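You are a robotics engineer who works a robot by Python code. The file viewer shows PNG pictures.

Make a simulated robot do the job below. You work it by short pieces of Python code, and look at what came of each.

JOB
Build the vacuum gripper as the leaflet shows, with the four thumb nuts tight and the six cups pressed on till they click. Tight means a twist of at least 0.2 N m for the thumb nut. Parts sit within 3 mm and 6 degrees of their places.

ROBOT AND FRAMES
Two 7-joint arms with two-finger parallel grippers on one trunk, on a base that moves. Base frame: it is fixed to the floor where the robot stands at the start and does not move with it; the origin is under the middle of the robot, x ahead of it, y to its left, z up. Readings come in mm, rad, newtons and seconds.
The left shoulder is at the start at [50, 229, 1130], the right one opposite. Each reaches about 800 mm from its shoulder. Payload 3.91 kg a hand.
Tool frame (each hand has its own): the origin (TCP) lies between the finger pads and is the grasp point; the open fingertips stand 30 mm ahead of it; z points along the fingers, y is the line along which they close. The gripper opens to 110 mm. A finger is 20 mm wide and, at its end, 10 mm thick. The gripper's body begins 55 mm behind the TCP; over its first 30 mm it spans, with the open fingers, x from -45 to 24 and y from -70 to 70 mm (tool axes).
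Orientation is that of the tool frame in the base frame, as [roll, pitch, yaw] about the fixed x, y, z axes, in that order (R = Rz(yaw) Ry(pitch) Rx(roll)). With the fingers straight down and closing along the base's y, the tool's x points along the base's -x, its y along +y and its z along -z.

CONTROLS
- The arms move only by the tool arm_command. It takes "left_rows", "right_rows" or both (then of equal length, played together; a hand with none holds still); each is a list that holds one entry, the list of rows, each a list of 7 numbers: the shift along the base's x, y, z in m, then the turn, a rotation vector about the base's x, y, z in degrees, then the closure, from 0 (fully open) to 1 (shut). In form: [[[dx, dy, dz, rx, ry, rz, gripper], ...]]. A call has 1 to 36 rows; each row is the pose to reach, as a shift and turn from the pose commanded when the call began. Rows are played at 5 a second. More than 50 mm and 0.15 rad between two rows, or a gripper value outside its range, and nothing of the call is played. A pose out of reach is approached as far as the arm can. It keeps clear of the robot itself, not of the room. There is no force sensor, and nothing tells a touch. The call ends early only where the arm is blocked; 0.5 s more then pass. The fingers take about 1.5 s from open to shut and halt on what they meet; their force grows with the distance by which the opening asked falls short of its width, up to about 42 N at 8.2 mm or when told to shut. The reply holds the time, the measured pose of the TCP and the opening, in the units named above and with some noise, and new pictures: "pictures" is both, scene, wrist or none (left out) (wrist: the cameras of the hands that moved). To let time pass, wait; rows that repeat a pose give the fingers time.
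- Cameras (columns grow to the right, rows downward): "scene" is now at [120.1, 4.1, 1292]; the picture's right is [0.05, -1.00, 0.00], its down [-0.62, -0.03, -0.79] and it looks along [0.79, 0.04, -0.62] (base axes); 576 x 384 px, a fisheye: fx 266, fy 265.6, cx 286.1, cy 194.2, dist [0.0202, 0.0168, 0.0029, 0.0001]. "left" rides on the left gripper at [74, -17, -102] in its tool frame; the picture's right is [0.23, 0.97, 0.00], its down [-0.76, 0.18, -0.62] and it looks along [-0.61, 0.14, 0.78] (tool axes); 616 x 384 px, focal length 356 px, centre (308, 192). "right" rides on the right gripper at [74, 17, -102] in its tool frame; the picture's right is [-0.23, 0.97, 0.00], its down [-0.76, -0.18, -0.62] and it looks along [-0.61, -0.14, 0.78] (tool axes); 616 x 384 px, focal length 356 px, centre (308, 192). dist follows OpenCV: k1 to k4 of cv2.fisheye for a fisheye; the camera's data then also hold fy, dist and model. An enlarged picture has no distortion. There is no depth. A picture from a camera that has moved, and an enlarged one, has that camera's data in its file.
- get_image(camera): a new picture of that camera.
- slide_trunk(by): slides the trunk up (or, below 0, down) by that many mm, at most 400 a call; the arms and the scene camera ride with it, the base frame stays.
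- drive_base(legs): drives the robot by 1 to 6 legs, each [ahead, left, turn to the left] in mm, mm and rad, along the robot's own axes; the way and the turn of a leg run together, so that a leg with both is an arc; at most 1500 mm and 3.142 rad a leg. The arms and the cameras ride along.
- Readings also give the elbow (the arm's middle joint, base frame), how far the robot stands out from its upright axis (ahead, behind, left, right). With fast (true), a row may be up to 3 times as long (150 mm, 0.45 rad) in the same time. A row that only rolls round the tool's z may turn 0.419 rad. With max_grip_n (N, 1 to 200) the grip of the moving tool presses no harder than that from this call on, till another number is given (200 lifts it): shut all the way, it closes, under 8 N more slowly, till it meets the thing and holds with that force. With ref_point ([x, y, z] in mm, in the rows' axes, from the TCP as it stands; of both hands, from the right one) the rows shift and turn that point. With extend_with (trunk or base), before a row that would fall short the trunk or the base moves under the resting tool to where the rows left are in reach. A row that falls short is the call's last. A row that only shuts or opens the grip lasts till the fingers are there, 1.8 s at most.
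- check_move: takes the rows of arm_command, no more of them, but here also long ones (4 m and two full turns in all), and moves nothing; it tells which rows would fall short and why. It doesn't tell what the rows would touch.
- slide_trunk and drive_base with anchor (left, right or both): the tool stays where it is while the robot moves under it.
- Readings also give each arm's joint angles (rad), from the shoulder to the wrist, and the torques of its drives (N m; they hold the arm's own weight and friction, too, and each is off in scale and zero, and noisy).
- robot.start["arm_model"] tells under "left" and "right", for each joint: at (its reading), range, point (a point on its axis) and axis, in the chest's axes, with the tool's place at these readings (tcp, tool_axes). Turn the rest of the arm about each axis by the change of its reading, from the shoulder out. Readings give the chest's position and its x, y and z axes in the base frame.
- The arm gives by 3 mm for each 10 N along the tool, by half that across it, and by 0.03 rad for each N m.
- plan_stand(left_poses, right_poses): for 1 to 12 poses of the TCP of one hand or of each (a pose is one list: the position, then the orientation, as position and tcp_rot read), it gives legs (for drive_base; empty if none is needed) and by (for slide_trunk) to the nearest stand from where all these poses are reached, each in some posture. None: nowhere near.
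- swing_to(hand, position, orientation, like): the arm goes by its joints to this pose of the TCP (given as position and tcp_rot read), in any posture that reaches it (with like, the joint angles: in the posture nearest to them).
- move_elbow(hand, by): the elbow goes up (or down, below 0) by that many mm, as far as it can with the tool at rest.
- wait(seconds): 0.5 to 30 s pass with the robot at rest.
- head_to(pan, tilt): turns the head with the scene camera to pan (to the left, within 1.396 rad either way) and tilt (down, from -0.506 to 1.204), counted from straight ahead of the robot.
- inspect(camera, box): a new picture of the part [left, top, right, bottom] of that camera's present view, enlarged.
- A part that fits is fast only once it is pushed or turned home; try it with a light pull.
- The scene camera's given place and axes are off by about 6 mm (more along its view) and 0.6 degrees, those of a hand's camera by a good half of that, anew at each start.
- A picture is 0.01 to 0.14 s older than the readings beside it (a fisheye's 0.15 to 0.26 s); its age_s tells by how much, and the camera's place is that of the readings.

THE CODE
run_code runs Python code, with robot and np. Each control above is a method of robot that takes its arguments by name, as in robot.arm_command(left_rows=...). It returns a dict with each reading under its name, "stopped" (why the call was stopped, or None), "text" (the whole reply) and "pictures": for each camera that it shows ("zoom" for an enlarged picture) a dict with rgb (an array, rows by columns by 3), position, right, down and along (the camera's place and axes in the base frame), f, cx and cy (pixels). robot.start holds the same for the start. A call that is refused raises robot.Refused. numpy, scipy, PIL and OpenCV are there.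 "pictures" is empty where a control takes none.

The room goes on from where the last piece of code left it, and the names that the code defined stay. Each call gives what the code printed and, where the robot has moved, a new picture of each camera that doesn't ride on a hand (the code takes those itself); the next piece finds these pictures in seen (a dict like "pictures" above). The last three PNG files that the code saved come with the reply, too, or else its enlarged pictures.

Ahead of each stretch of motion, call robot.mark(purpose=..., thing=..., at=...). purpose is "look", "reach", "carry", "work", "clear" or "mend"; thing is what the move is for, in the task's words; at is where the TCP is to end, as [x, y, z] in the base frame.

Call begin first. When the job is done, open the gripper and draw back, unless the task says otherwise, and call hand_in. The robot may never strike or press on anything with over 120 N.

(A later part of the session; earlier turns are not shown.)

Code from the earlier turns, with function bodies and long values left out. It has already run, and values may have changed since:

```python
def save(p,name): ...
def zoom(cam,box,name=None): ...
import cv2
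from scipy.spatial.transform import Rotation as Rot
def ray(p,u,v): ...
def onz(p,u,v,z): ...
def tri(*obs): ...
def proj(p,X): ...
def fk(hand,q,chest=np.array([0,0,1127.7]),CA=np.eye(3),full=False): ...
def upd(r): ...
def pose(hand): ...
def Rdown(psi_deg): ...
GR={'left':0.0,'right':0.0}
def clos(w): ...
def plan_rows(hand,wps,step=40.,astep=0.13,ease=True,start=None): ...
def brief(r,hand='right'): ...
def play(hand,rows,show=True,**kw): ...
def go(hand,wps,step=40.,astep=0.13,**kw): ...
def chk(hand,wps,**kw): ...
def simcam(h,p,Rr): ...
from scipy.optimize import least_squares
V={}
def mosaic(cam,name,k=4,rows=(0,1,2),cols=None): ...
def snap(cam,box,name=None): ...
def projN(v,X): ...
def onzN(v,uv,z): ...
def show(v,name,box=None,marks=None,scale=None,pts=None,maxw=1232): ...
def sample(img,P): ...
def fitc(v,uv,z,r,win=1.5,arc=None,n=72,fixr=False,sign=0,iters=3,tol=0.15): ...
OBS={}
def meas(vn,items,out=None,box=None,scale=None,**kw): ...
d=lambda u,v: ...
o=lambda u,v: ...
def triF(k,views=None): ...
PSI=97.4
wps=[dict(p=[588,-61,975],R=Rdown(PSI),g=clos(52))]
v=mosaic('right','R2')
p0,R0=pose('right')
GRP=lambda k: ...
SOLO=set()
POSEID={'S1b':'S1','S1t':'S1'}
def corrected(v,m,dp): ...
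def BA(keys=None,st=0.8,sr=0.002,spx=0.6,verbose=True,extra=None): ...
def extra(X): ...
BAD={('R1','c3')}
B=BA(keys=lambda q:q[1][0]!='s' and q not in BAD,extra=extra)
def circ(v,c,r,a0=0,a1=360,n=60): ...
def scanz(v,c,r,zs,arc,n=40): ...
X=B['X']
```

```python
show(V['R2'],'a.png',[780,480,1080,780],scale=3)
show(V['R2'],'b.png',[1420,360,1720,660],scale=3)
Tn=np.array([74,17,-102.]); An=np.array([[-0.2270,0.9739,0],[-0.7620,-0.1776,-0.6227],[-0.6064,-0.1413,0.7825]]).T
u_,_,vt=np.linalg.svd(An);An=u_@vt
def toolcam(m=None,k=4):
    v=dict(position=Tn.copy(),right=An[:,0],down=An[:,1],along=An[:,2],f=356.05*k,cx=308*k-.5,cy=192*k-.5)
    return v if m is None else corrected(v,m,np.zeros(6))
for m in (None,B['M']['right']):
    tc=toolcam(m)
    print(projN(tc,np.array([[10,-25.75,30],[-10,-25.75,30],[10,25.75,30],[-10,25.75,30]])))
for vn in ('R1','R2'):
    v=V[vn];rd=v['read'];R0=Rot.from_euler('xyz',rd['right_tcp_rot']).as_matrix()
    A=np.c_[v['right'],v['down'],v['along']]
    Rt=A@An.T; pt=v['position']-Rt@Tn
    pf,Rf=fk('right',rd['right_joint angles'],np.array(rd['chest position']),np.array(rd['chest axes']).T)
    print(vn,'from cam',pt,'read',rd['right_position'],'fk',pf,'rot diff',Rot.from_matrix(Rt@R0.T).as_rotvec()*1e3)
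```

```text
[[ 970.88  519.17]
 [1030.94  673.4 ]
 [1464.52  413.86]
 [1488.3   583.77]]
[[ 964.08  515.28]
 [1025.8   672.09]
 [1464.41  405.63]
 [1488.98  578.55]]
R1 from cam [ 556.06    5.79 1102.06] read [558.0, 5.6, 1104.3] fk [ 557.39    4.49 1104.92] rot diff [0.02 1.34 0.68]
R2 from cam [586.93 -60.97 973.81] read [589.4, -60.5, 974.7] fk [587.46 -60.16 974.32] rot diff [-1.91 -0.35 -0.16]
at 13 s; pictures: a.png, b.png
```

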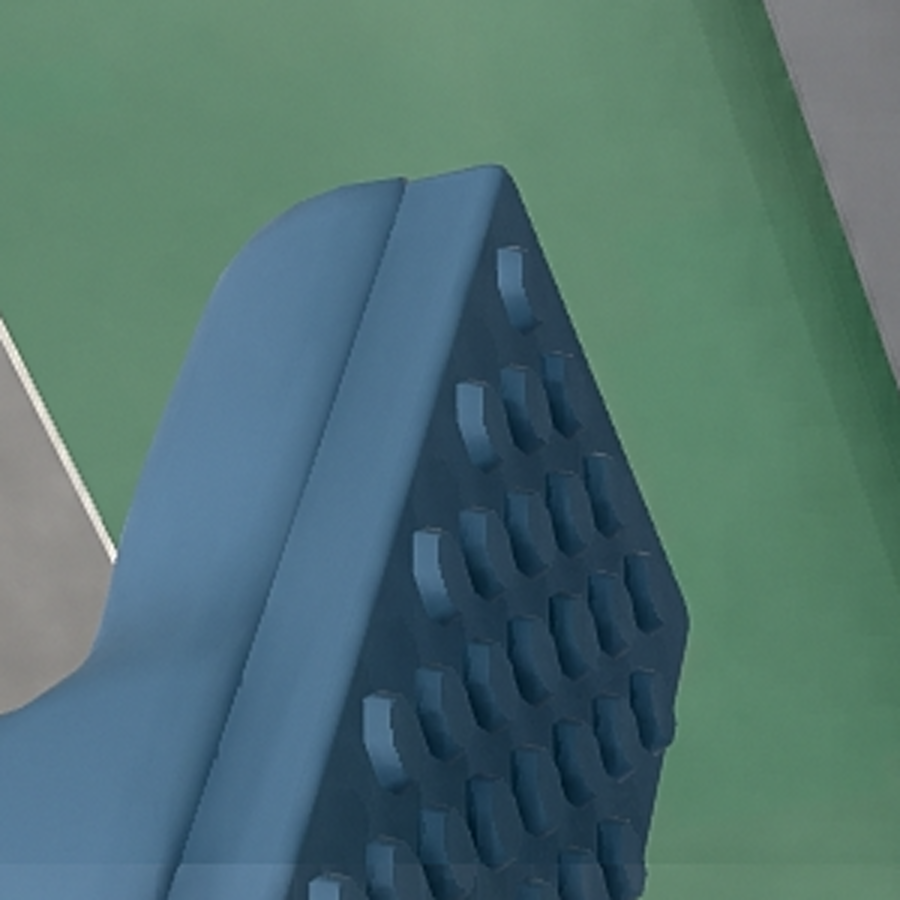

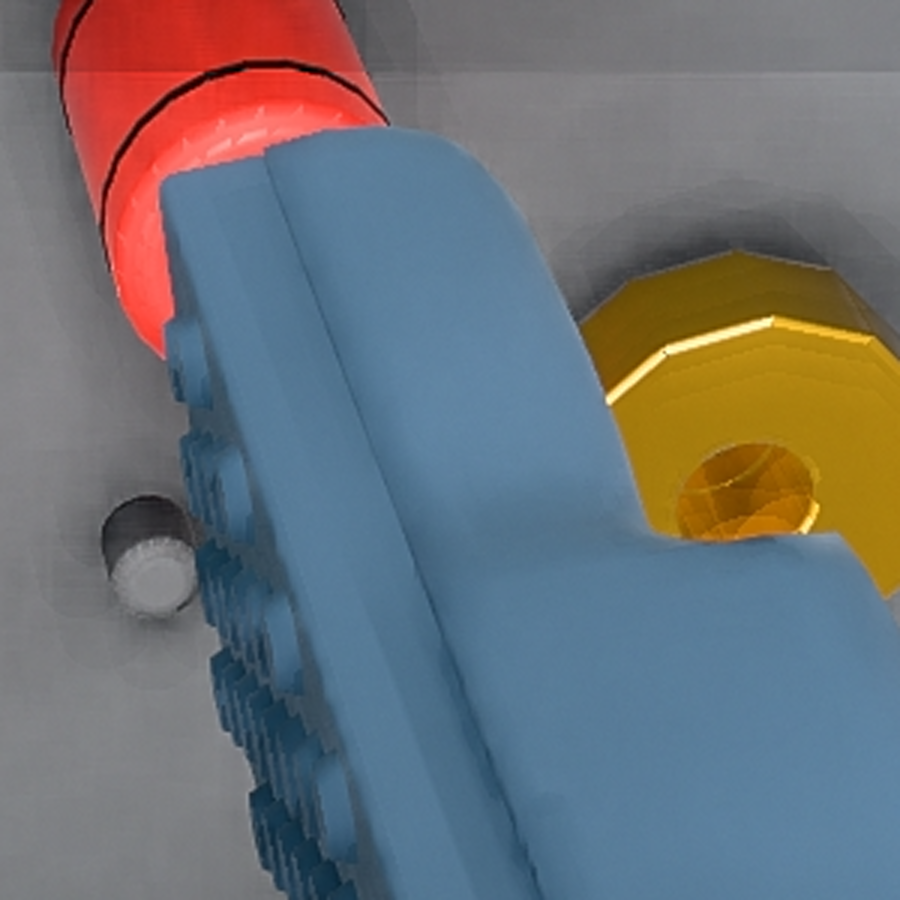

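```python
show(V['R1'],'a.png',[560,540,860,840],scale=3)
show(V['R1'],'b.png',[1700,300,2000,600],scale=3)
```

```text
at 13 s; pictures: a.png, b.png
```

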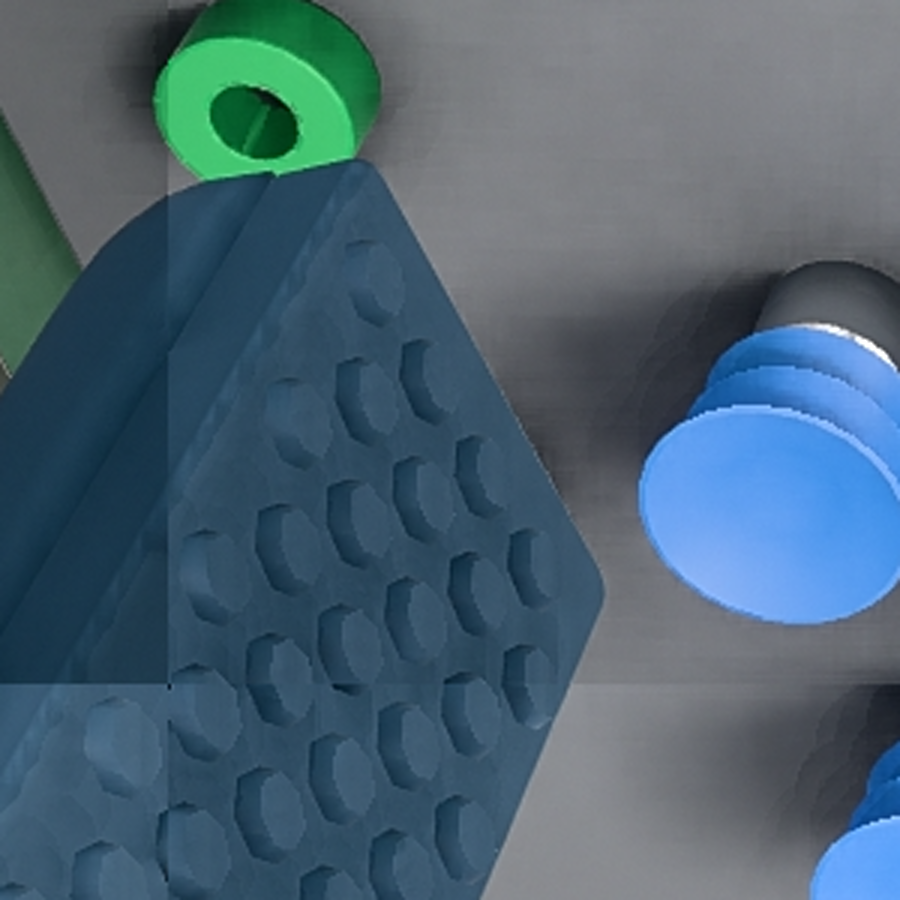

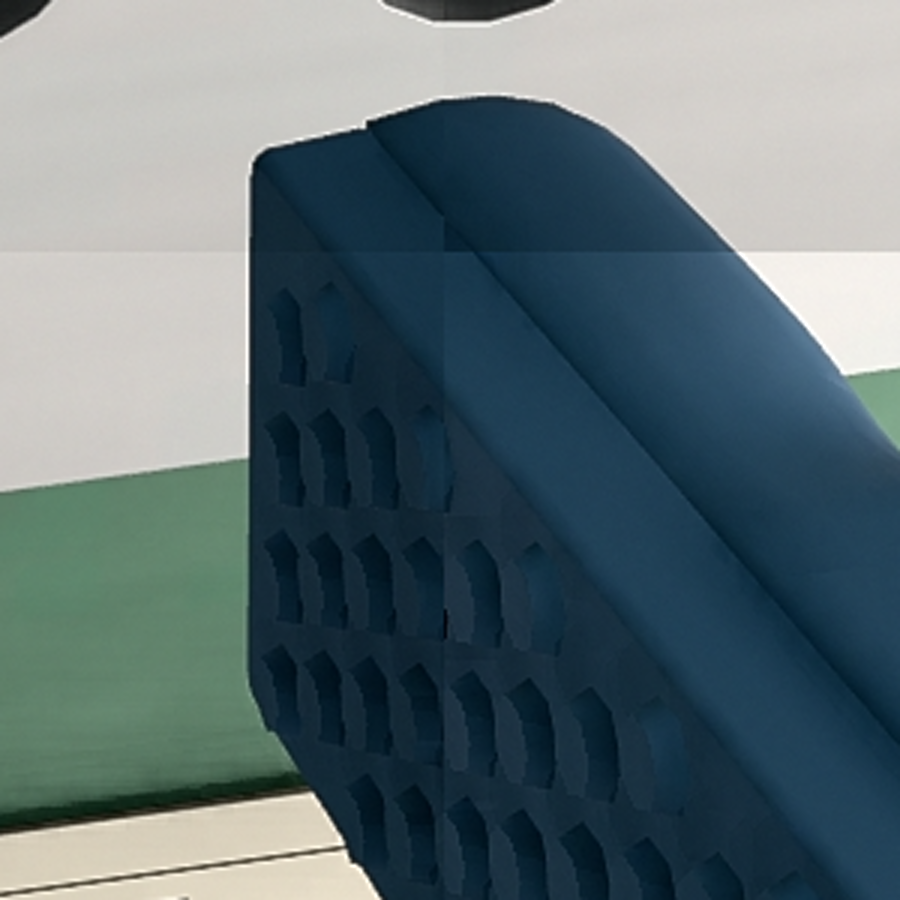

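```python
FING=[((1,-1,110.1),(683.0,591.4)),((-1,-1,110.1),(762.7,737.0)),((1,1,110.1),(1783.7,350.0)),((-1,1,110.1),(1782.7,529.7)),
      ((1,-1,51.5),(948.0,533.7)),((-1,-1,51.5),(1010.4,684.7)),((1,1,51.5),(1473.7,419.0))]
def BA(keys=None,st=0.8,sr=0.0015,spx=0.6,verbose=True,extra=None,show_feats=True):
    keys=[k for k in OBS if keys is None or keys(k)]
    feats=sorted({k for _,k in keys}); grps=sorted({GRP(k) for k in feats}); pids=sorted({POSEID.get(vn,vn) for vn,_ in keys}); cams=['right','left','scene']
    x0=[];ix={}
    def add(n,val): ix[n]=slice(len(x0),len(x0)+len(val)); x0.extend(val)
    for c in cams: add(('m',c),[0]*6)
    add('fing',[1,10,30,0,0])
    for p_ in pids: add(('p',p_),[0]*6)
    for k in feats: add(('f',k),list(np.mean([OBS[q]['c'][:2] for q in keys if q[1]==k],0)))
    for g in grps: add(('z',g),[np.mean([OBS[q]['c'][2] for q in keys if GRP(q[1])==g])])
    x0=np.array(x0,float); sc=np.array([1,1,1,1e-3,1e-3,1e-3])
    byv={}
    for q in keys: byv.setdefault(q[0],[]).append(q[1])
    def X(x,k): return np.r_[x[ix[('f',k)]],x[ix[('z',GRP(k))]]]
    def cv_(x,vn): return corrected(V[vn],x[ix[('m',V[vn]['cam'])]]*sc,x[ix[('p',POSEID.get(vn,vn))]]*sc)
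    def fres(x):
        b,hw,tz,ox,oy=x[ix['fing']]; tc=toolcam(x[ix[('m','right')]]*sc)
        P=np.array([[ox+sx*hw,oy+sy*(w/2+b),tz] for (sx,sy,w),_ in FING])
        return (projN(tc,P)-np.array([uv for _,uv in FING])).ravel()
    def res(x):
        out=[]
        for vn,ks in byv.items():
            e=projN(cv_(x,vn),np.array([X(x,k) for k in ks]))-np.array([OBS[(vn,k)]['uv'] for k in ks])
            out.append((e/np.array([OBS[(vn,k)].get('sig',spx) for k in ks])[:,None]).ravel())
        for c in cams: out.append(x[ix[('m',c)]]/(np.array([4,4,6,7,7,7.]) if c=='scene' else np.array([2.2,2.2,3.3,4,4,4.])))
        for p_ in pids: out.append(x[ix[('p',p_)]]/np.array([st]*3+[sr*1e3]*3))
        for g in grps: out.append((x[ix[('z',g)]]-x0[ix[('z',g)]])/100)
        out.append(fres(x)/1.5); out.append((x[ix['fing']]-[1,10,30,0,0])/[1,0.7,0.7,0.4,0.4])
        if extra: out.append(extra(lambda k:X(x,k)))
        return np.concatenate(out)
    sol=least_squares(res,x0,loss='soft_l1',f_scale=2.5)
    x=sol.x; C=np.sqrt(np.diag(np.linalg.inv(sol.jac.T@sol.jac)))
    out=dict(M={c:x[ix[('m',c)]]*sc for c in cams},P={p_:x[ix[('p',p_)]]*sc for p_ in pids},X={k:X(x,k) for k in feats},V={vn:cv_(x,vn) for vn in byv},cost=sol.cost,fing=x[ix['fing']])
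    if verbose:
        print('cost',sol.cost,'nres',len(sol.fun),'npar',len(x)); print('fing',x[ix['fing']],fres(x))
        for c in cams: print('mount',c,x[ix[('m',c)]],'+-',C[ix[('m',c)]])
        for p_ in pids: print('pose',p_,x[ix[('p',p_)]])
        for k in (feats if show_feats else []):
            rs=[]
            for vn in byv:
                if k in byv[vn]:
                    f=OBS[(vn,k)];w=out['V'][vn];e=np.linalg.norm(projN(w,X(x,k))[0]-f['uv'])
                    rr=np.median(np.linalg.norm(onzN(w,f['E'],X(x,k)[2])-X(x,k),axis=1)) if 'E' in f else 0
                    rs.append('%s %.1fpx r%.2f'%(vn,e,rr))
            print(k,X(x,k),'sz %.1f'%C[ix[('z',GRP(k))]][0],' | '.join(rs[-6:]))
    return out
BAD={('R1','c3'),('R1','fR')}
B=BA(keys=lambda q:q[1][0]!='s' and q not in BAD,extra=extra)
```

```text
cost 9.04840140014165 nres 170 npar 92
fing [ 1.1   9.74 29.81 -0.04 -0.09] [ 0.33  0.01  0.46 -1.26  0.31  0.48  0.45  0.   -0.17 -0.19 -0.55  1.21
 -0.71 -0.44]
mount right [ 0.12 -0.83  3.17  2.87  2.96  6.5 ] +- [0.47 0.57 0.77 1.78 1.91 1.15]
mount left [ 2.27 -1.43 -4.73  4.    0.24 -2.26] +- [1.65 1.57 2.69 3.3  3.21 3.02]
mount scene [-0.33  0.01 -4.8   4.08  1.94  8.19] +- [1.57 1.49 1.43 2.49 2.73 2.22]
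pose L1 [-0.39  0.11 -0.1  -0.38  0.43 -0.2 ]
pose R1 [ 0.43 -0.3   0.3  -0.25 -0.16  0.05]
pose R2 [ 0.02  0.17 -0.25  0.26 -0.47 -0.26]
pose S1 [-0.06  0.02  0.06  0.16 -0.2  -0.31]
c1 [726.9  -27.13 842.41] sz 1.2 R1 0.1px r13.84 | S1t 0.2px r14.02
c2 [732.95 -76.72 842.41] sz 1.2 R1 0.2px r13.91 | S1t 0.2px r13.96 | R2 0.1px r13.96
c3 [ 738.96 -126.38  842.41] sz 1.2 S1t 0.2px r14.02 | R2 0.1px r13.97
c4 [781.64 -20.49 842.41] sz 1.2 R1 0.1px r13.98 | S1t 0.1px r14.01
c5 [787.57 -70.1  842.41] sz 1.2 R1 0.1px r13.98 | S1t 0.1px r13.98
c6 [ 793.66 -119.77  842.41] sz 1.2 R1 0.1px r13.95 | S1t 0.1px r14.04
fL [585.46 -58.41 840.33] sz 1.2 R1 0.2px r12.97 | S1t 0.1px r13.03 | R2 0.1px r12.98
fR [ 577.72 -163.96  840.33] sz 1.2 S1t 0.2px r13.03 | R2 0.1px r12.93
g1 [691.49 -48.72 817.84] sz 1.3 R1 0.1px r4.44 | S1t 0.1px r4.32 | R2 0.0px r4.45
g2 [ 704.77 -178.77  817.84] sz 1.3 S1t 0.1px r4.32 | R2 0.1px r4.42
g3 [ 651.45 -178.57  817.84] sz 1.3 R1 0.1px r4.41 | S1t 0.1px r4.27
g4 [ 618.59 -194.21  817.84] sz 1.3 R1 0.1px r4.43 | S1t 0.1px r4.26 | R2 0.0px r4.43
h1 [583.03 232.92 879.34] sz 1.2 R1 0.1px r9.40 | L1 0.4px r9.24 | S1b 0.1px r9.24
h2 [587.81 193.24 879.34] sz 1.2 R1 0.0px r13.36 | L1 0.1px r13.19 | S1b 0.0px r13.25
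h3 [593.09 149.6  879.34] sz 1.2 R1 0.1px r13.36 | L1 0.2px r13.17 | S1b 0.1px r13.25
h4 [597.89 109.86 879.34] sz 1.2 R1 0.2px r9.40 | L1 0.3px r9.24 | S1b 0.1px r9.24
n1 [ 573.7  -104.11  821.77] sz 1.2 R1 0.1px r4.42 | S1t 0.1px r4.20 | R2 0.2px r4.43
n2 [642.5  -57.54 821.77] sz 1.2 R1 0.1px r4.41 | S1t 0.2px r4.20 | R2 0.0px r4.44
n3 [ 667.12 -133.37  821.77] sz 1.2 R1 0.1px r4.39 | S1t 0.2px r4.05
n4 [ 757.85 -175.19  821.77] sz 1.2 S1t 0.2px r4.14 | R2 0.1px r4.37
at 13 s; pictures: none, as the robot has not moved
```

```python
TnL=np.array([74,-17,-102.]); AnL=np.array([[0.2270,0.9739,0],[-0.7620,0.1776,-0.6227],[-0.6064,0.1413,0.7825]]).T
u_,_,vt=np.linalg.svd(AnL);AnL=u_@vt
def tool_of(v,hand='right'):
    A=np.c_[v['right'],v['down'],v['along']];u,_,vt=np.linalg.svd(A);A=u@vt
    Rt=A@(An if hand=='right' else AnL).T
    return np.array(v['position'])-Rt@(Tn if hand=='right' else TnL),Rot.from_matrix(Rt)
def pose(hand):
    r=robot.get_image(camera=hand); return tool_of(r['pictures'][hand],hand)
def cal(v): return corrected(v,B['M'][v['cam']],np.zeros(6))
def tp(hand='right'):
    p,R_=pose(hand); e=R_.as_euler('xyz',degrees=True); z=R_.apply([0,0,1])
    print('   true',p,'psi %.2f'%e[2],'z axis tilt mrad',z[:2]*1e3); return p,R_
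X=B['X']
robot.mark(purpose="reach",thing="first filter",at=[585.5,-58.4,861.3])
P=np.r_[X['fL'][:2],X['fL'][2]+21]
r=go('right',[dict(p=P+[0,0,30],R=Rdown(PSI),g=clos(44)),dict(p=P,step=15)]);tp()
r=play('right',[[0,0,0,0,0,0,1.0]],max_grip_n=25);tp()
v=snap('right',[231,70,385,166+30],'tmp');show(v,'a.png',scale=2)
```

```text
t 14.5 stopped None right [585.9 -57.6 861.1] rpy deg [-179.79    0.17   97.63] w 43.6
   q [ 1.41  1.13 -1.66  2.08 -1.75  1.4  -0.53] tau [10.12  2.47  7.96  0.43  0.01 -0.02 -0.07] elbow [454.7, -320.6, 1105.8] chest z 1131.8
   true [587.04 -59.18 860.52] psi 97.66 z axis tilt mrad [-1.79 -2.68]
t 15.6 stopped None right [586.  -57.7 861.2] rpy deg [-179.91    0.17   97.63] w 24.3
   q [ 1.41  1.13 -1.66  2.08 -1.75  1.4  -0.53] tau [ 9.61  2.    7.77  0.23  0.   -0.07 -0.08] elbow [451.9, -319.4, 1102.3] chest z 1131.8
   true [587.15 -59.16 860.6 ] psi 97.64 z axis tilt mrad [-1.38 -2.56]
at 16 s; pictures: scene, a.png
```

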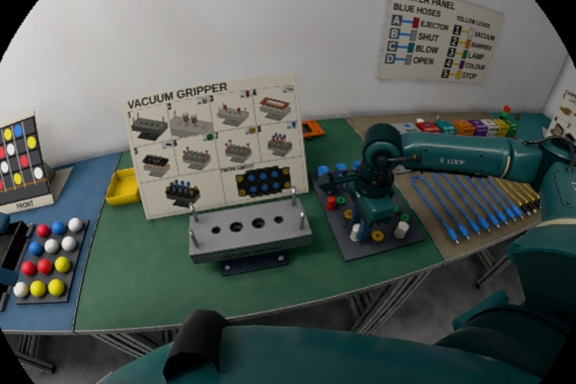

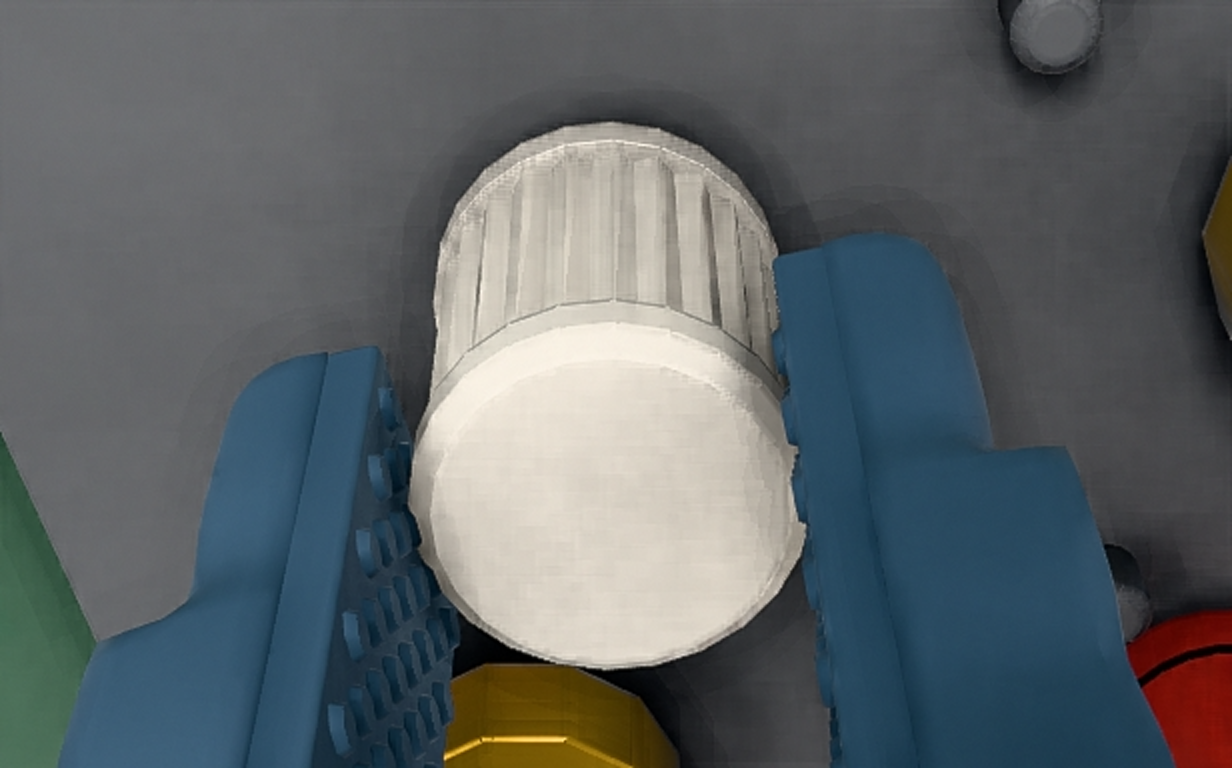

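```python
v=mosaic('right','R3'); w=cal(v)
mk={k:projN(w,X[k])[0] for k in X if k[0] in 'fngc'}
show(v,'a.png',[0,0,2464,1152],marks=mk)
```

```text
at 16 s; pictures: a.png
```

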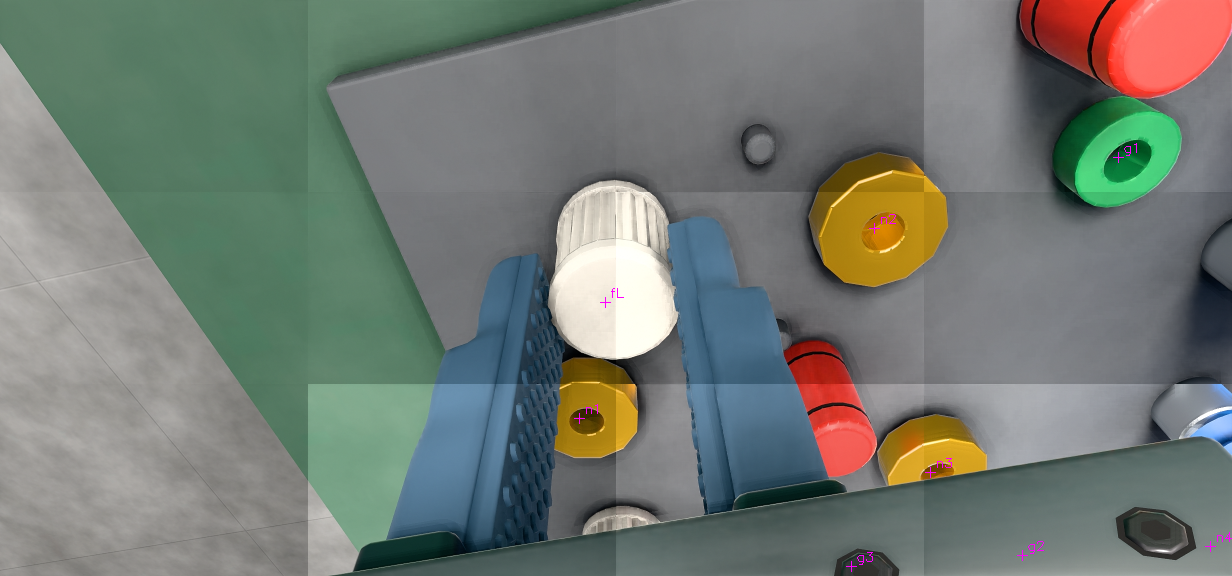

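```python
meas('R3',{'n2':(d(883,232),821.8,4.4),'g1':(d(1128,161),817.8,4.4),'n1':(d(587,421),821.8,4.4)},win=1)
B=BA(keys=lambda q:q[1][0]!='s' and q not in BAD,extra=extra,st=1.2)
def truetool(vn):
    v=corrected(V[vn],np.zeros(6),B['P'][vn]); return tool_of(v)
prev=None
for vn in ('R1','R2','R3'):
    p,R_=truetool(vn); print(vn,p,V[vn]['read']['right_position'],tool_of(V[vn])[0], None if prev is None else p-prev); prev=p
```

```text
R3 n2 [644.81 -58.86 821.8 ] r 4.54 inl 1.00 rms 0.06
R3 g1 [694.62 -49.59 817.8 ] r 4.53 inl 1.00 rms 0.03
R3 n1 [ 574.48 -107.23  821.8 ] r 4.58 inl 1.00 rms 0.03
cost 9.39555703692557 nres 182 npar 98
fing [ 1.1   9.74 29.83 -0.05 -0.11] [ 0.29 -0.    0.43 -1.26  0.35  0.5   0.44  0.02 -0.12 -0.21 -0.52  1.2
 -0.72 -0.43]
mount right [ 0.07 -0.86  3.22  2.68  3.15  6.51] +- [0.48 0.57 0.78 1.67 1.86 1.14]
mount left [ 1.76 -1.24 -4.13  3.45 -0.12 -2.14] +- [1.69 1.64 2.68 3.29 3.23 3.01]
mount scene [-0.12 -0.39 -4.26  4.39  1.99  8.14] +- [1.77 1.71 1.73 2.44 2.69 2.2 ]
pose L1 [-0.77  0.2  -0.16 -0.38  0.35 -0.17]
pose R1 [ 1.11 -0.63  0.45 -0.36 -0.17  0.07]
pose R2 [ 0.76 -0.08 -0.2   0.04 -0.74 -0.34]
pose R3 [-0.99  0.49 -0.23  0.18  0.19  0.11]
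pose S1 [-0.09  0.02  0.14  0.15 -0.21 -0.31]
c1 [727.64 -27.46 842.56] sz 1.2 R1 0.2px r13.84 | S1t 0.2px r14.01
c2 [733.7  -77.04 842.56] sz 1.2 R1 0.1px r13.91 | S1t 0.2px r13.96 | R2 0.1px r13.96
c3 [ 739.72 -126.7   842.56] sz 1.2 S1t 0.2px r14.01 | R2 0.1px r13.97
c4 [782.39 -20.81 842.56] sz 1.2 R1 0.1px r13.99 | S1t 0.1px r14.02
c5 [788.32 -70.42 842.56] sz 1.2 R1 0.1px r13.98 | S1t 0.1px r13.98
c6 [ 794.42 -120.08  842.56] sz 1.2 R1 0.0px r13.95 | S1t 0.1px r14.04
fL [586.25 -58.76 840.37] sz 1.2 R1 0.2px r12.97 | S1t 0.1px r13.03 | R2 0.1px r12.98
fR [ 578.51 -164.32  840.37] sz 1.2 S1t 0.2px r13.04 | R2 0.1px r12.94
g1 [692.26 -49.07 817.96] sz 1.2 R1 0.1px r4.44 | S1t 0.1px r4.34 | R2 0.1px r4.45 | R3 0.1px r4.44
g2 [ 705.56 -179.13  817.96] sz 1.2 S1t 0.1px r4.30 | R2 0.1px r4.42
g3 [ 652.23 -178.9   817.96] sz 1.2 R1 0.1px r4.42 | S1t 0.1px r4.27
g4 [ 619.38 -194.55  817.96] sz 1.2 R1 0.1px r4.42 | S1t 0.1px r4.26 | R2 0.0px r4.42
h1 [583.77 232.6  879.4 ] sz 1.2 R1 0.0px r9.40 | L1 0.4px r9.24 | S1b 0.0px r9.24
h2 [588.55 192.92 879.4 ] sz 1.2 R1 0.0px r13.36 | L1 0.1px r13.20 | S1b 0.0px r13.25
h3 [593.84 149.27 879.4 ] sz 1.2 R1 0.1px r13.36 | L1 0.2px r13.18 | S1b 0.1px r13.25
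h4 [598.64 109.54 879.4 ] sz 1.2 R1 0.1px r9.40 | L1 0.2px r9.23 | S1b 0.1px r9.24
n1 [ 574.49 -104.47  821.81] sz 1.2 R1 0.1px r4.42 | S1t 0.1px r4.21 | R2 0.1px r4.43 | R3 0.0px r4.45
n2 [643.31 -57.88 821.81] sz 1.2 R1 0.1px r4.41 | S1t 0.2px r4.19 | R2 0.1px r4.44 | R3 0.1px r4.45
n3 [ 667.94 -133.73  821.81] sz 1.2 R1 0.1px r4.40 | S1t 0.2px r4.04
n4 [ 758.71 -175.62  821.81] sz 1.2 S1t 0.2px r4.15 | R2 0.1px r4.37
R1 [ 557.19    5.14 1102.52] [558.0, 5.6, 1104.3] [ 556.06    5.79 1102.06] None
R2 [587.73 -61.05 973.6 ] [589.4, -60.5, 974.7] [586.92 -60.97 973.81] [  30.54  -66.18 -128.92]
R3 [586.15 -58.66 860.36] [586.0, -57.7, 861.2] [587.15 -59.16 860.6 ] [  -1.58    2.38 -113.24]
at 16 s; pictures: none, as the robot has not moved
```

```python
X=B['X']
w=B['V']['R3']; 
ft=fitc(w,X['fL'],840.37,13,arc=[(55,150),(225,320)],win=0.7); print(ft['c'],ft['r'],ft['inl'],ft['rms'])
pts=[ft['E']]
for z in (808.5,809.5,810.5):
    fb=fitc(w,X['fL'],z,13,arc=(35,170),win=1.2,fixr=True,sign=-1); print(fb['c'],fb['r'],fb['inl'],fb['rms'])
pts.append(fb['E'])
print('tray via spacer',scanz(w,X['g1'],10,np.arange(803,816,0.05),(130,210)))
print('tray via nut',scanz(w,X['n2'],14.7,np.arange(803,816,0.05),(100,170)))
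show(w,'a.png',[1050,320,1420,760],pts=pts,scale=2.5)
# red valve in three views
show(V['R1'],'b.png',[760,280,1240,580],scale=2.5)
```

```text
[586.15 -58.74 840.37] 13.015437960496978 1.0 0.050910652151995875
[586.   -59.31 808.5 ] 13 1.0 0.04149608798756439
[586.08 -58.91 809.5 ] 13 1.0 0.04088642454160296
[586.15 -58.52 810.5 ] 13 1.0 0.05078805307477404
tray via spacer [(808.1, 26.4), (808.7, 21.5), (806.3, 7.5), (806.5, 7.5), (806.8, 6.7)]
tray via nut [(815.8, 34.4), (815.1, 33.4), (815.5, 29.1), (814.3, 8.4), (812.3, 6.8)]
at 16 s; pictures: a.png, b.png
```

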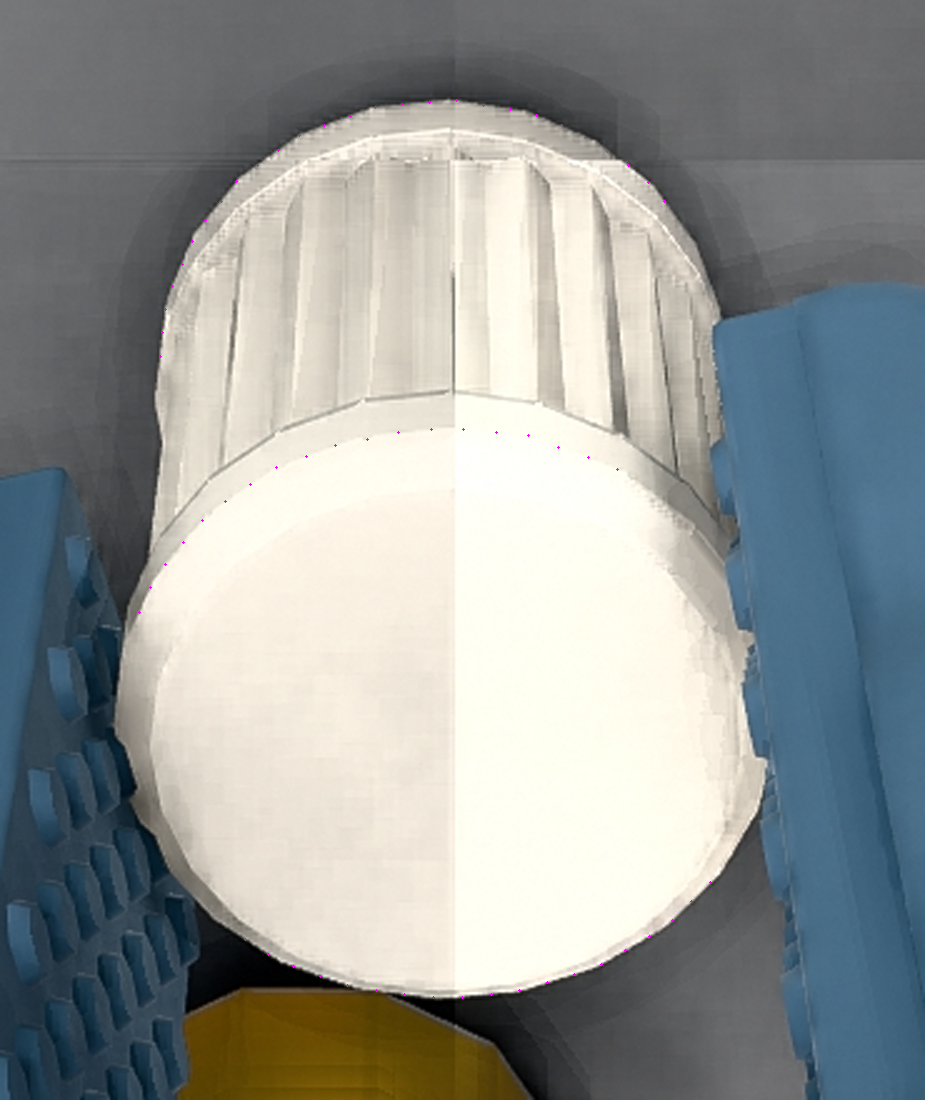

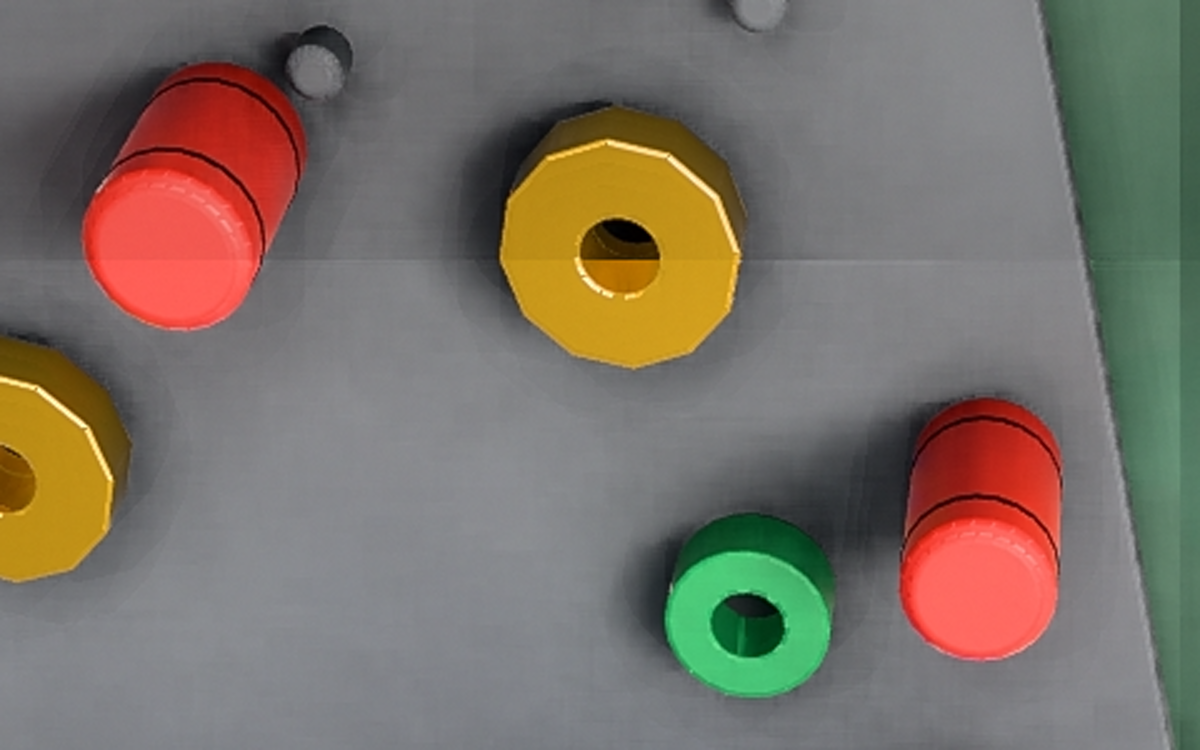

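```python
CMD={'right':truetool('R3')}
def rows_from(hand,wps,step=40.,astep=0.13): return plan_rows(hand,wps,step,astep,start=CMD[hand])
def play(hand,rows,show=True,**kw):
    p0,R0=CMD[hand]
    r=upd(robot.arm_command(**{hand+'_rows':[rows]},**kw)); GR[hand]=rows[-1][6]
    CMD[hand]=(p0+np.array(rows[-1][:3])*1000,Rot.from_rotvec(np.radians(rows[-1][3:6]))*R0)
    if show: brief(r,hand); print('   cmd',CMD[hand][0])
    if r['stopped'] or 'short' in r['text']: print(r['text'])
    return r
def go(hand,wps,step=40.,astep=0.13,**kw): return play(hand,rows_from(hand,wps,step,astep),**kw)
def chk(hand,wps,**kw):
    rows=rows_from(hand,wps,**kw); print(len(rows),robot.check_move(**{hand+'_rows':[rows]})['text'])
def flow(pts,R1=None,g1=None,rad=35.,vmax=42.,vend=10.,vstart=14.,astep=0.13,rspan=(0,1),gspan=(0,1),hand='right',Rs=None):
    """rows along a rounded polyline from CMD through pts; turn and grip blend over the given parts of the way"""
    p0,R0=CMD[hand];g0=GR[hand];R1=R0 if R1 is None else R1;g1=g0 if g1 is None else g1
    P=[p0]+[np.array(p,float) for p in pts]; C=[P[0]]
    rads=rad if np.ndim(rad) else [rad]*len(P)
    for i in range(1,len(P)-1):
        a,b=P[i-1]-P[i],P[i+1]-P[i];la,lb=np.linalg.norm(a),np.linalg.norm(b)
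        ra=min(rads[i-1],la*(0.9 if i==1 else .5));rb=min(rads[i-1],lb*(0.9 if i==len(P)-2 else .5))
        A_,B_=P[i]+a/la*ra,P[i]+b/lb*rb
        C+=[(1-t)**2*A_+2*t*(1-t)*P[i]+t*t*B_ for t in np.linspace(0,1,15)]
    C.append(P[-1]);C=np.array(C); s=np.r_[0,np.cumsum(np.linalg.norm(np.diff(C,axis=0),axis=1))];Lt=s[-1]
    rv=(R1*R0.inv()).as_rotvec();ang=np.linalg.norm(rv)
    ss=np.linspace(0,Lt,600); acc=14.
    vv=np.minimum(vmax,np.minimum(np.sqrt(vstart**2+2*acc*ss),np.sqrt(vend**2+2*acc*(Lt-ss))))
    if ang>1e-6:
        inr=(ss>=rspan[0]*Lt-1e-9)&(ss<=rspan[1]*Lt+1e-9); vv=np.where(inr,np.minimum(vv,astep/ang*(rspan[1]-rspan[0])*Lt),vv)
    tt=np.r_[0,np.cumsum(np.diff(ss)/(0.5*(vv[1:]+vv[:-1])))];n=max(1,int(np.ceil(tt[-1])))
    rows=[]
    for t in np.linspace(0,tt[-1],n+1)[1:]:
        si=np.interp(t,tt,ss);p=np.array([np.interp(si,s,C[:,k]) for k in range(3)]);u=si/Lt
        fr=np.clip((u-rspan[0])/(rspan[1]-rspan[0]),0,1);fg=np.clip((u-gspan[0])/(gspan[1]-gspan[0]),0,1)
        rows.append([float(x) for x in list((p-p0)/1000)+list(np.degrees(rv*fr))+[np.clip(g0+(g1-g0)*fg,0,1)]])
    return rows
def chkrows(rows,hand='right'):
    t=robot.check_move(**{hand+'_rows':[rows]})['text']; print(len(rows),t); return t.startswith('every row')
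H=X['h3']
robot.mark(purpose="carry",thing="first filter",at=[H[0],H[1],912.])
rows=flow([[586,-59,1003],[H[0],H[1],1003],[H[0],H[1],879.4+52.4+14]],R1=Rdown(PSI),rad=45)
if chkrows(rows): r=play('right',rows)
v=mosaic('right','R4'); w=cal(v)
show(v,'a.png',[0,0,2464,1152],marks={k:projN(w,X[k])[0] for k in X if k[0] in 'h'})
```

```text
11 every row is in reach
t 18.6 stopped None right [592.7 150.9 947.6] rpy deg [-179.91   -0.06   97.69] w 24.9
   q [ 1.61  0.47 -1.6   1.79 -1.53  1.55 -0.18] tau [14.13  1.32  8.63 -0.88  0.04 -0.04 -0.09] elbow [559.5, -148.9, 1140.2] chest z 1130.1
   cmd [593.84 149.27 945.8 ]
at 19 s; pictures: scene, a.png
```

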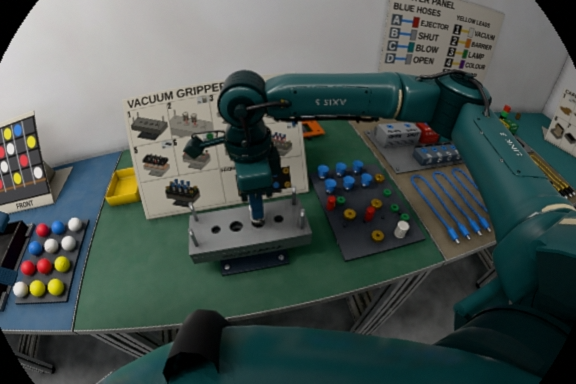

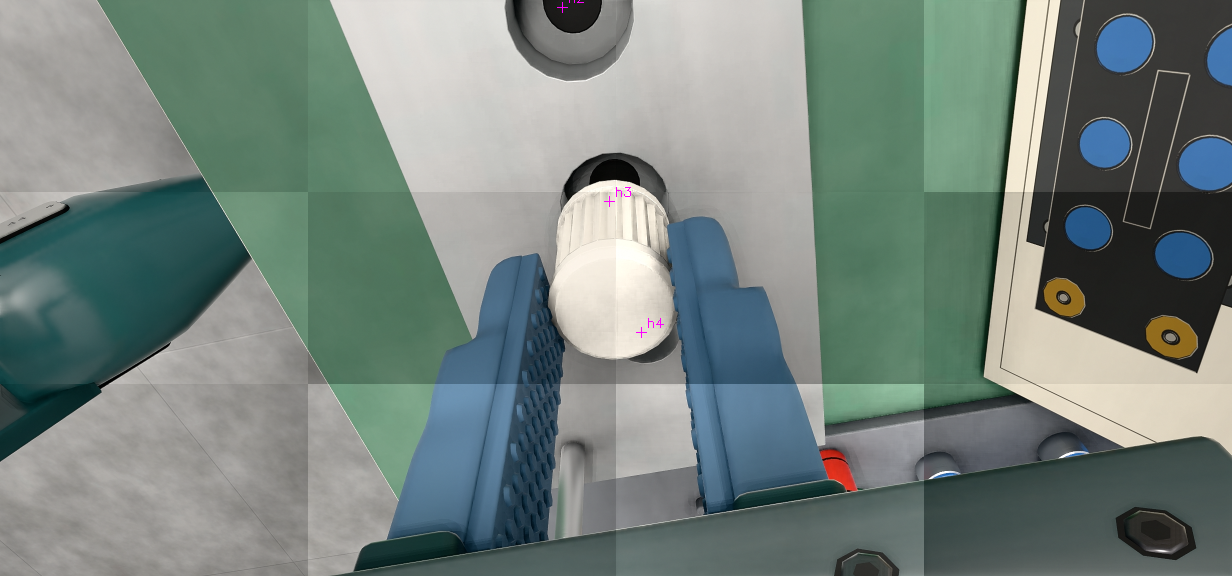

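```python
def at_tool(v,p,R_=None):
    """calibrated view for tool position p (orientation from the picture unless given)"""
    p0,R0=tool_of(v); w=corrected(v,np.zeros(6),np.r_[np.array(p)-p0,0,0,0]); return cal(w)
def locate(v,circs,p0=None,sp=(1.0,1.0,0.7),sr=0.0008,out=None,box=None,scale=None,win=1.5,verbose=True):
    """circs: list of (centre,r,kwargs). returns true tool position, orientation, calibrated view"""
    if p0 is None: p0=0.7*CMD['right'][0]+0.3*tool_of(v)[0]
    w0=at_tool(v,p0); w=w0; x=np.zeros(6)
    for it in range(2):
        Es=[]
        for c,r,kw in circs:
            kk=dict(win=win if it==0 else 0.7,fixr=True);kk.update(kw)
            f=fitc(w,c,c[2],r,**kk)
            if f is not None and f['inl']>0.3 and len(f['E'])>5: Es.append((np.array(c),r,f['E'],f['inl']))
        def mk(x): return corrected(w0,np.zeros(6),np.r_[x[:3],x[3:]*1e-3])
        def res(x):
            ww=mk(x); o=[(np.linalg.norm(onzN(ww,E,c[2])-c,axis=1)-r)/0.08/np.sqrt(max(1,len(E)/12)) for c,r,E,_ in Es]
            return np.concatenate(o+[x[:3]/np.array(sp),x[3:]/(sr*1e3)])
        sol=least_squares(res,x,loss='soft_l1',f_scale=2);x=sol.x;w=mk(x)
    dR=Rot.from_rotvec(x[3:]*1e-3); R_=dR*tool_of(v)[1]
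    tc=toolcam(B['M']['right']); p=w['position']-R_.apply(tc['position'])
    if verbose:
        print('located',p,'cmd',CMD['right'][0],'rot',x[3:],'tilt',R_.apply([0,0,1])[:2]*1e3,'fit',[('%.2f/%.2f'%(np.sqrt(np.mean((np.linalg.norm(onzN(w,E,c[2])-c,axis=1)-r)**2)),il)) for c,r,E,il in Es])
    if out: show(w,out,box=box,pts=[E for _,_,E,_ in Es],scale=scale)
    return p,R_,w
p,R_,w=locate(V['R4'],[(X['h3'],13.36,dict(arc=(20,175))),(X['h2'],13.36,dict(arc=(190,365)))],out='a.png',box=[900,0,1500,800],scale=1.5)
zt=p[2]-(860.36-840.37)
ft=fitc(w,p,zt,13,arc=[(55,150),(225,320)],win=0.7); print('top',ft['c'],ft['r'],ft['inl'])
fb=fitc(w,p,zt-30.45,13,arc=(50,150),win=0.8,fixr=True,sign=-1); print('bottom',fb['c'],fb['r'],fb['inl'])
print('hole',X['h3'])
```

```text
located [593.27 149.63 945.7 ] cmd [593.84 149.27 945.8 ] rot [0.01 0.09 0.87] tilt [ 1.87 -2.1 ] fit ['0.08/1.00', '0.07/0.97']
top [593.35 149.58 925.71] 13.012811824338373 1.0
bottom [593.4  149.6  895.26] 13 1.0
hole [593.84 149.27 879.4 ]
at 19 s; pictures: a.png
```

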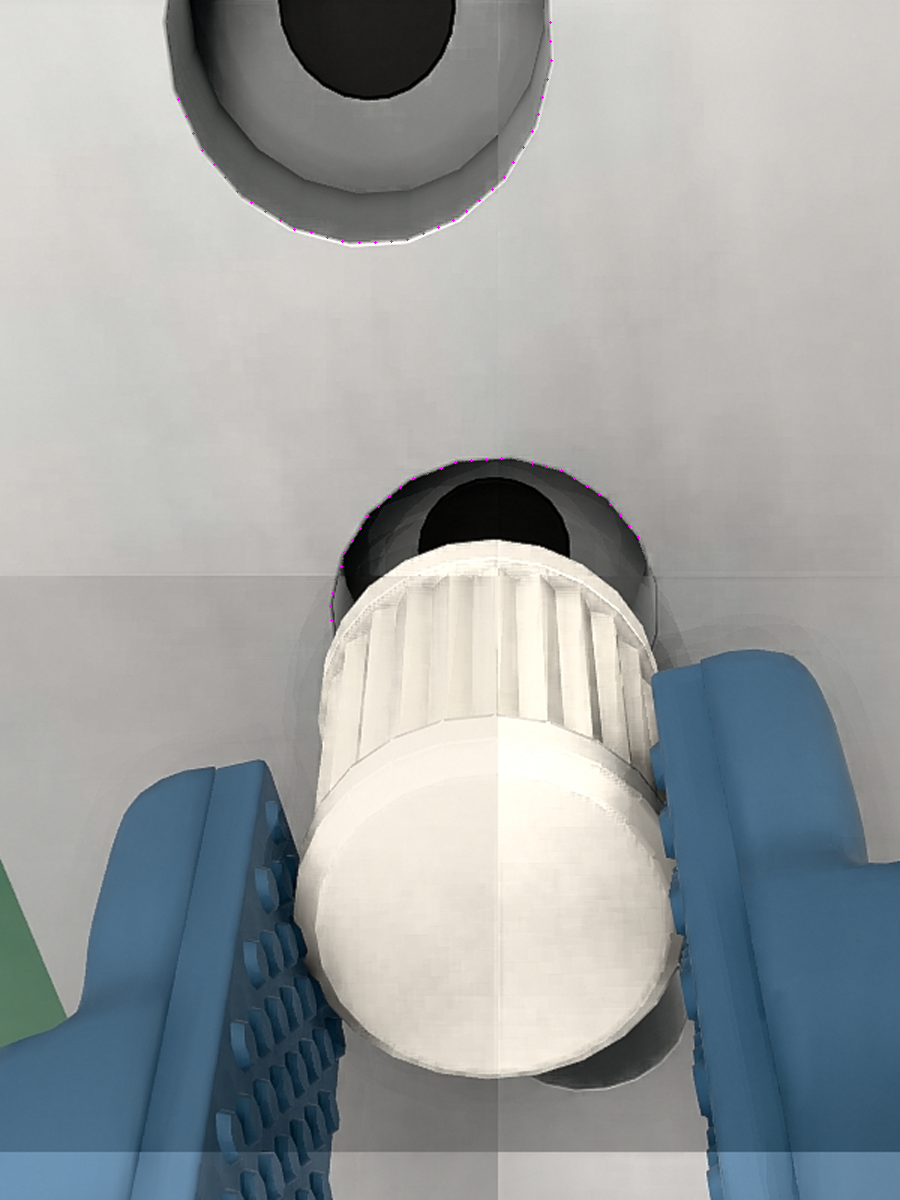

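```python
print('floor',scanz(w,X['h2'],13.36,np.arange(850,875,0.1),(230,310)))
CMD['right']=(p,R_)
off=fb['c'][:2]-p[:2]
T=X['h3'][:2]-off
r=go('right',[dict(p=[T[0],T[1],939],R=Rdown(PSI),n=2),dict(p=[T[0],T[1],914],step=5)]);tp()
v=snap('right',[231,50,385,166+30],'tmp');show(v,'a.png',scale=2)
```

```text
floor [(865.5, 21.9), (866.9, 8.0), (867.5, 6.9), (866.3, 5.2), (863.7, 2.4)]
t 20.3 stopped None right [593.3 149.4 919. ] rpy deg [179.79  -0.52  97.06] w 24.9
   q [ 1.56  0.48 -1.63  1.79 -1.59  1.5  -0.17] tau [10.82  0.46  6.04 -0.87  0.01 -0.18 -0.08] elbow [560.2, -152.8, 1129.9] chest z 1130.6
   cmd [593.71 149.3  914.  ]
   true [593.18 149.32 917.93] psi 97.08 z axis tilt mrad [3.26 7.29]
at 20 s; pictures: scene, a.png
```

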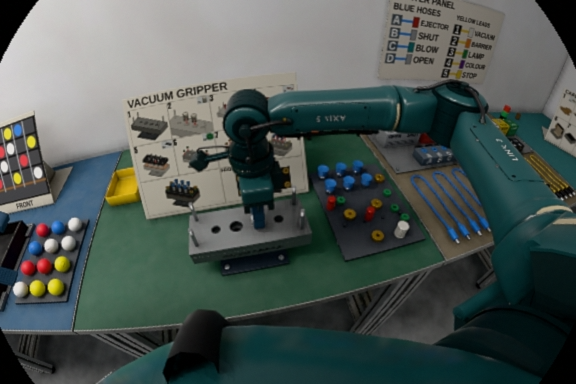

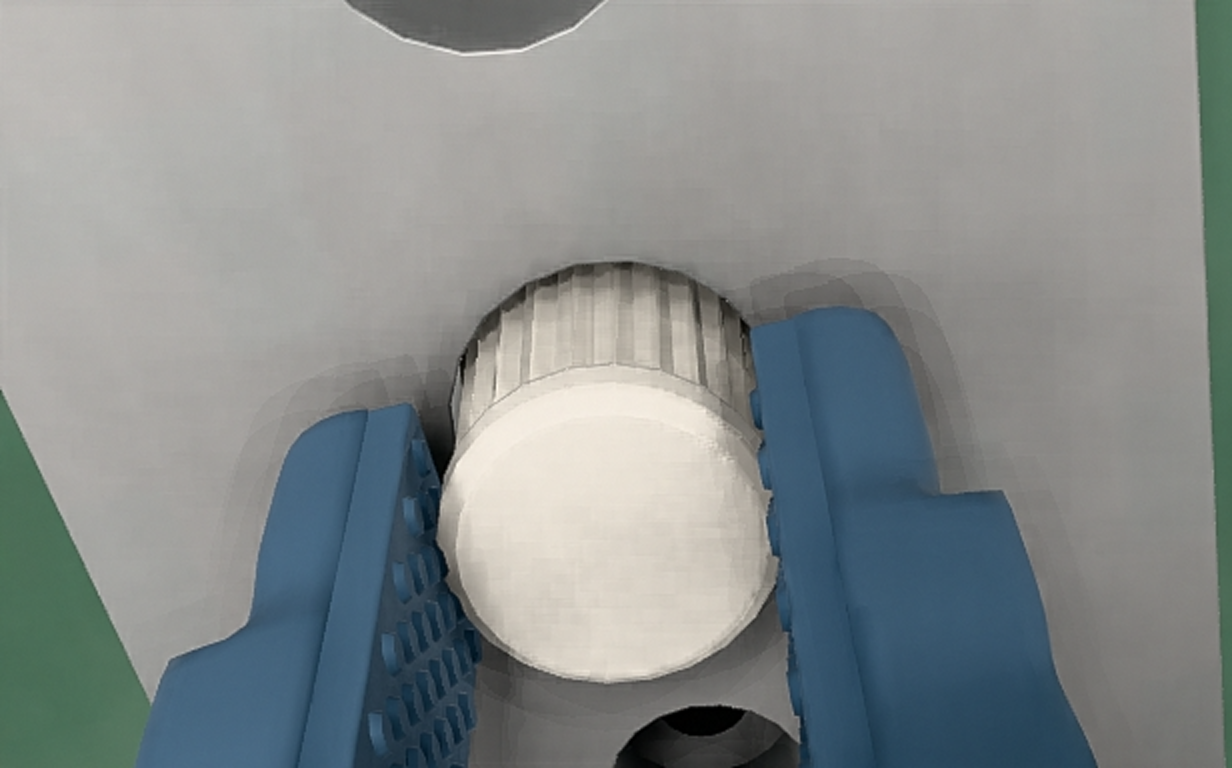

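```python
robot.mark(purpose="clear",thing="first filter",at=[593.7,149.3,975])
r=play('right',[[0,0,0.003,0,0,0,clos(44)]]*2,show=False)
F=X['fR']
robot.mark(purpose="reach",thing="second filter",at=[F[0],F[1],861])
c=CMD['right'][0]
rows=flow([[c[0],c[1],980],[F[0],F[1],980],[F[0],F[1],861]],R1=Rdown(PSI),rad=[30,60])
if chkrows(rows): r=play('right',rows)
v=mosaic('right','R5',rows=(0,1,2),cols=(1,2,3)); w=cal(v)
show(v,'a.png',[616,0,2464,1152],marks={k:projN(w,X[k])[0] for k in X if k[0] in 'fng'})
snap('scene',[185,175,320,275],'tmp');show(V['tmp'],'b.png')
```

```text
13 every row is in reach
t 23.9 stopped None right [ 578.2 -164.3  862.8] rpy deg [179.79  -0.52  97.06] w 43.7
   q [ 1.43  1.45 -1.69  2.09 -1.71  1.34 -0.84] tau [ 7.34  2.76  7.83  0.12  0.   -0.04 -0.1 ] elbow [372.0, -373.5, 1114.8] chest z 1130.8
   cmd [ 578.51 -164.32  861.  ]
at 24 s; pictures: scene, a.png, b.png
```

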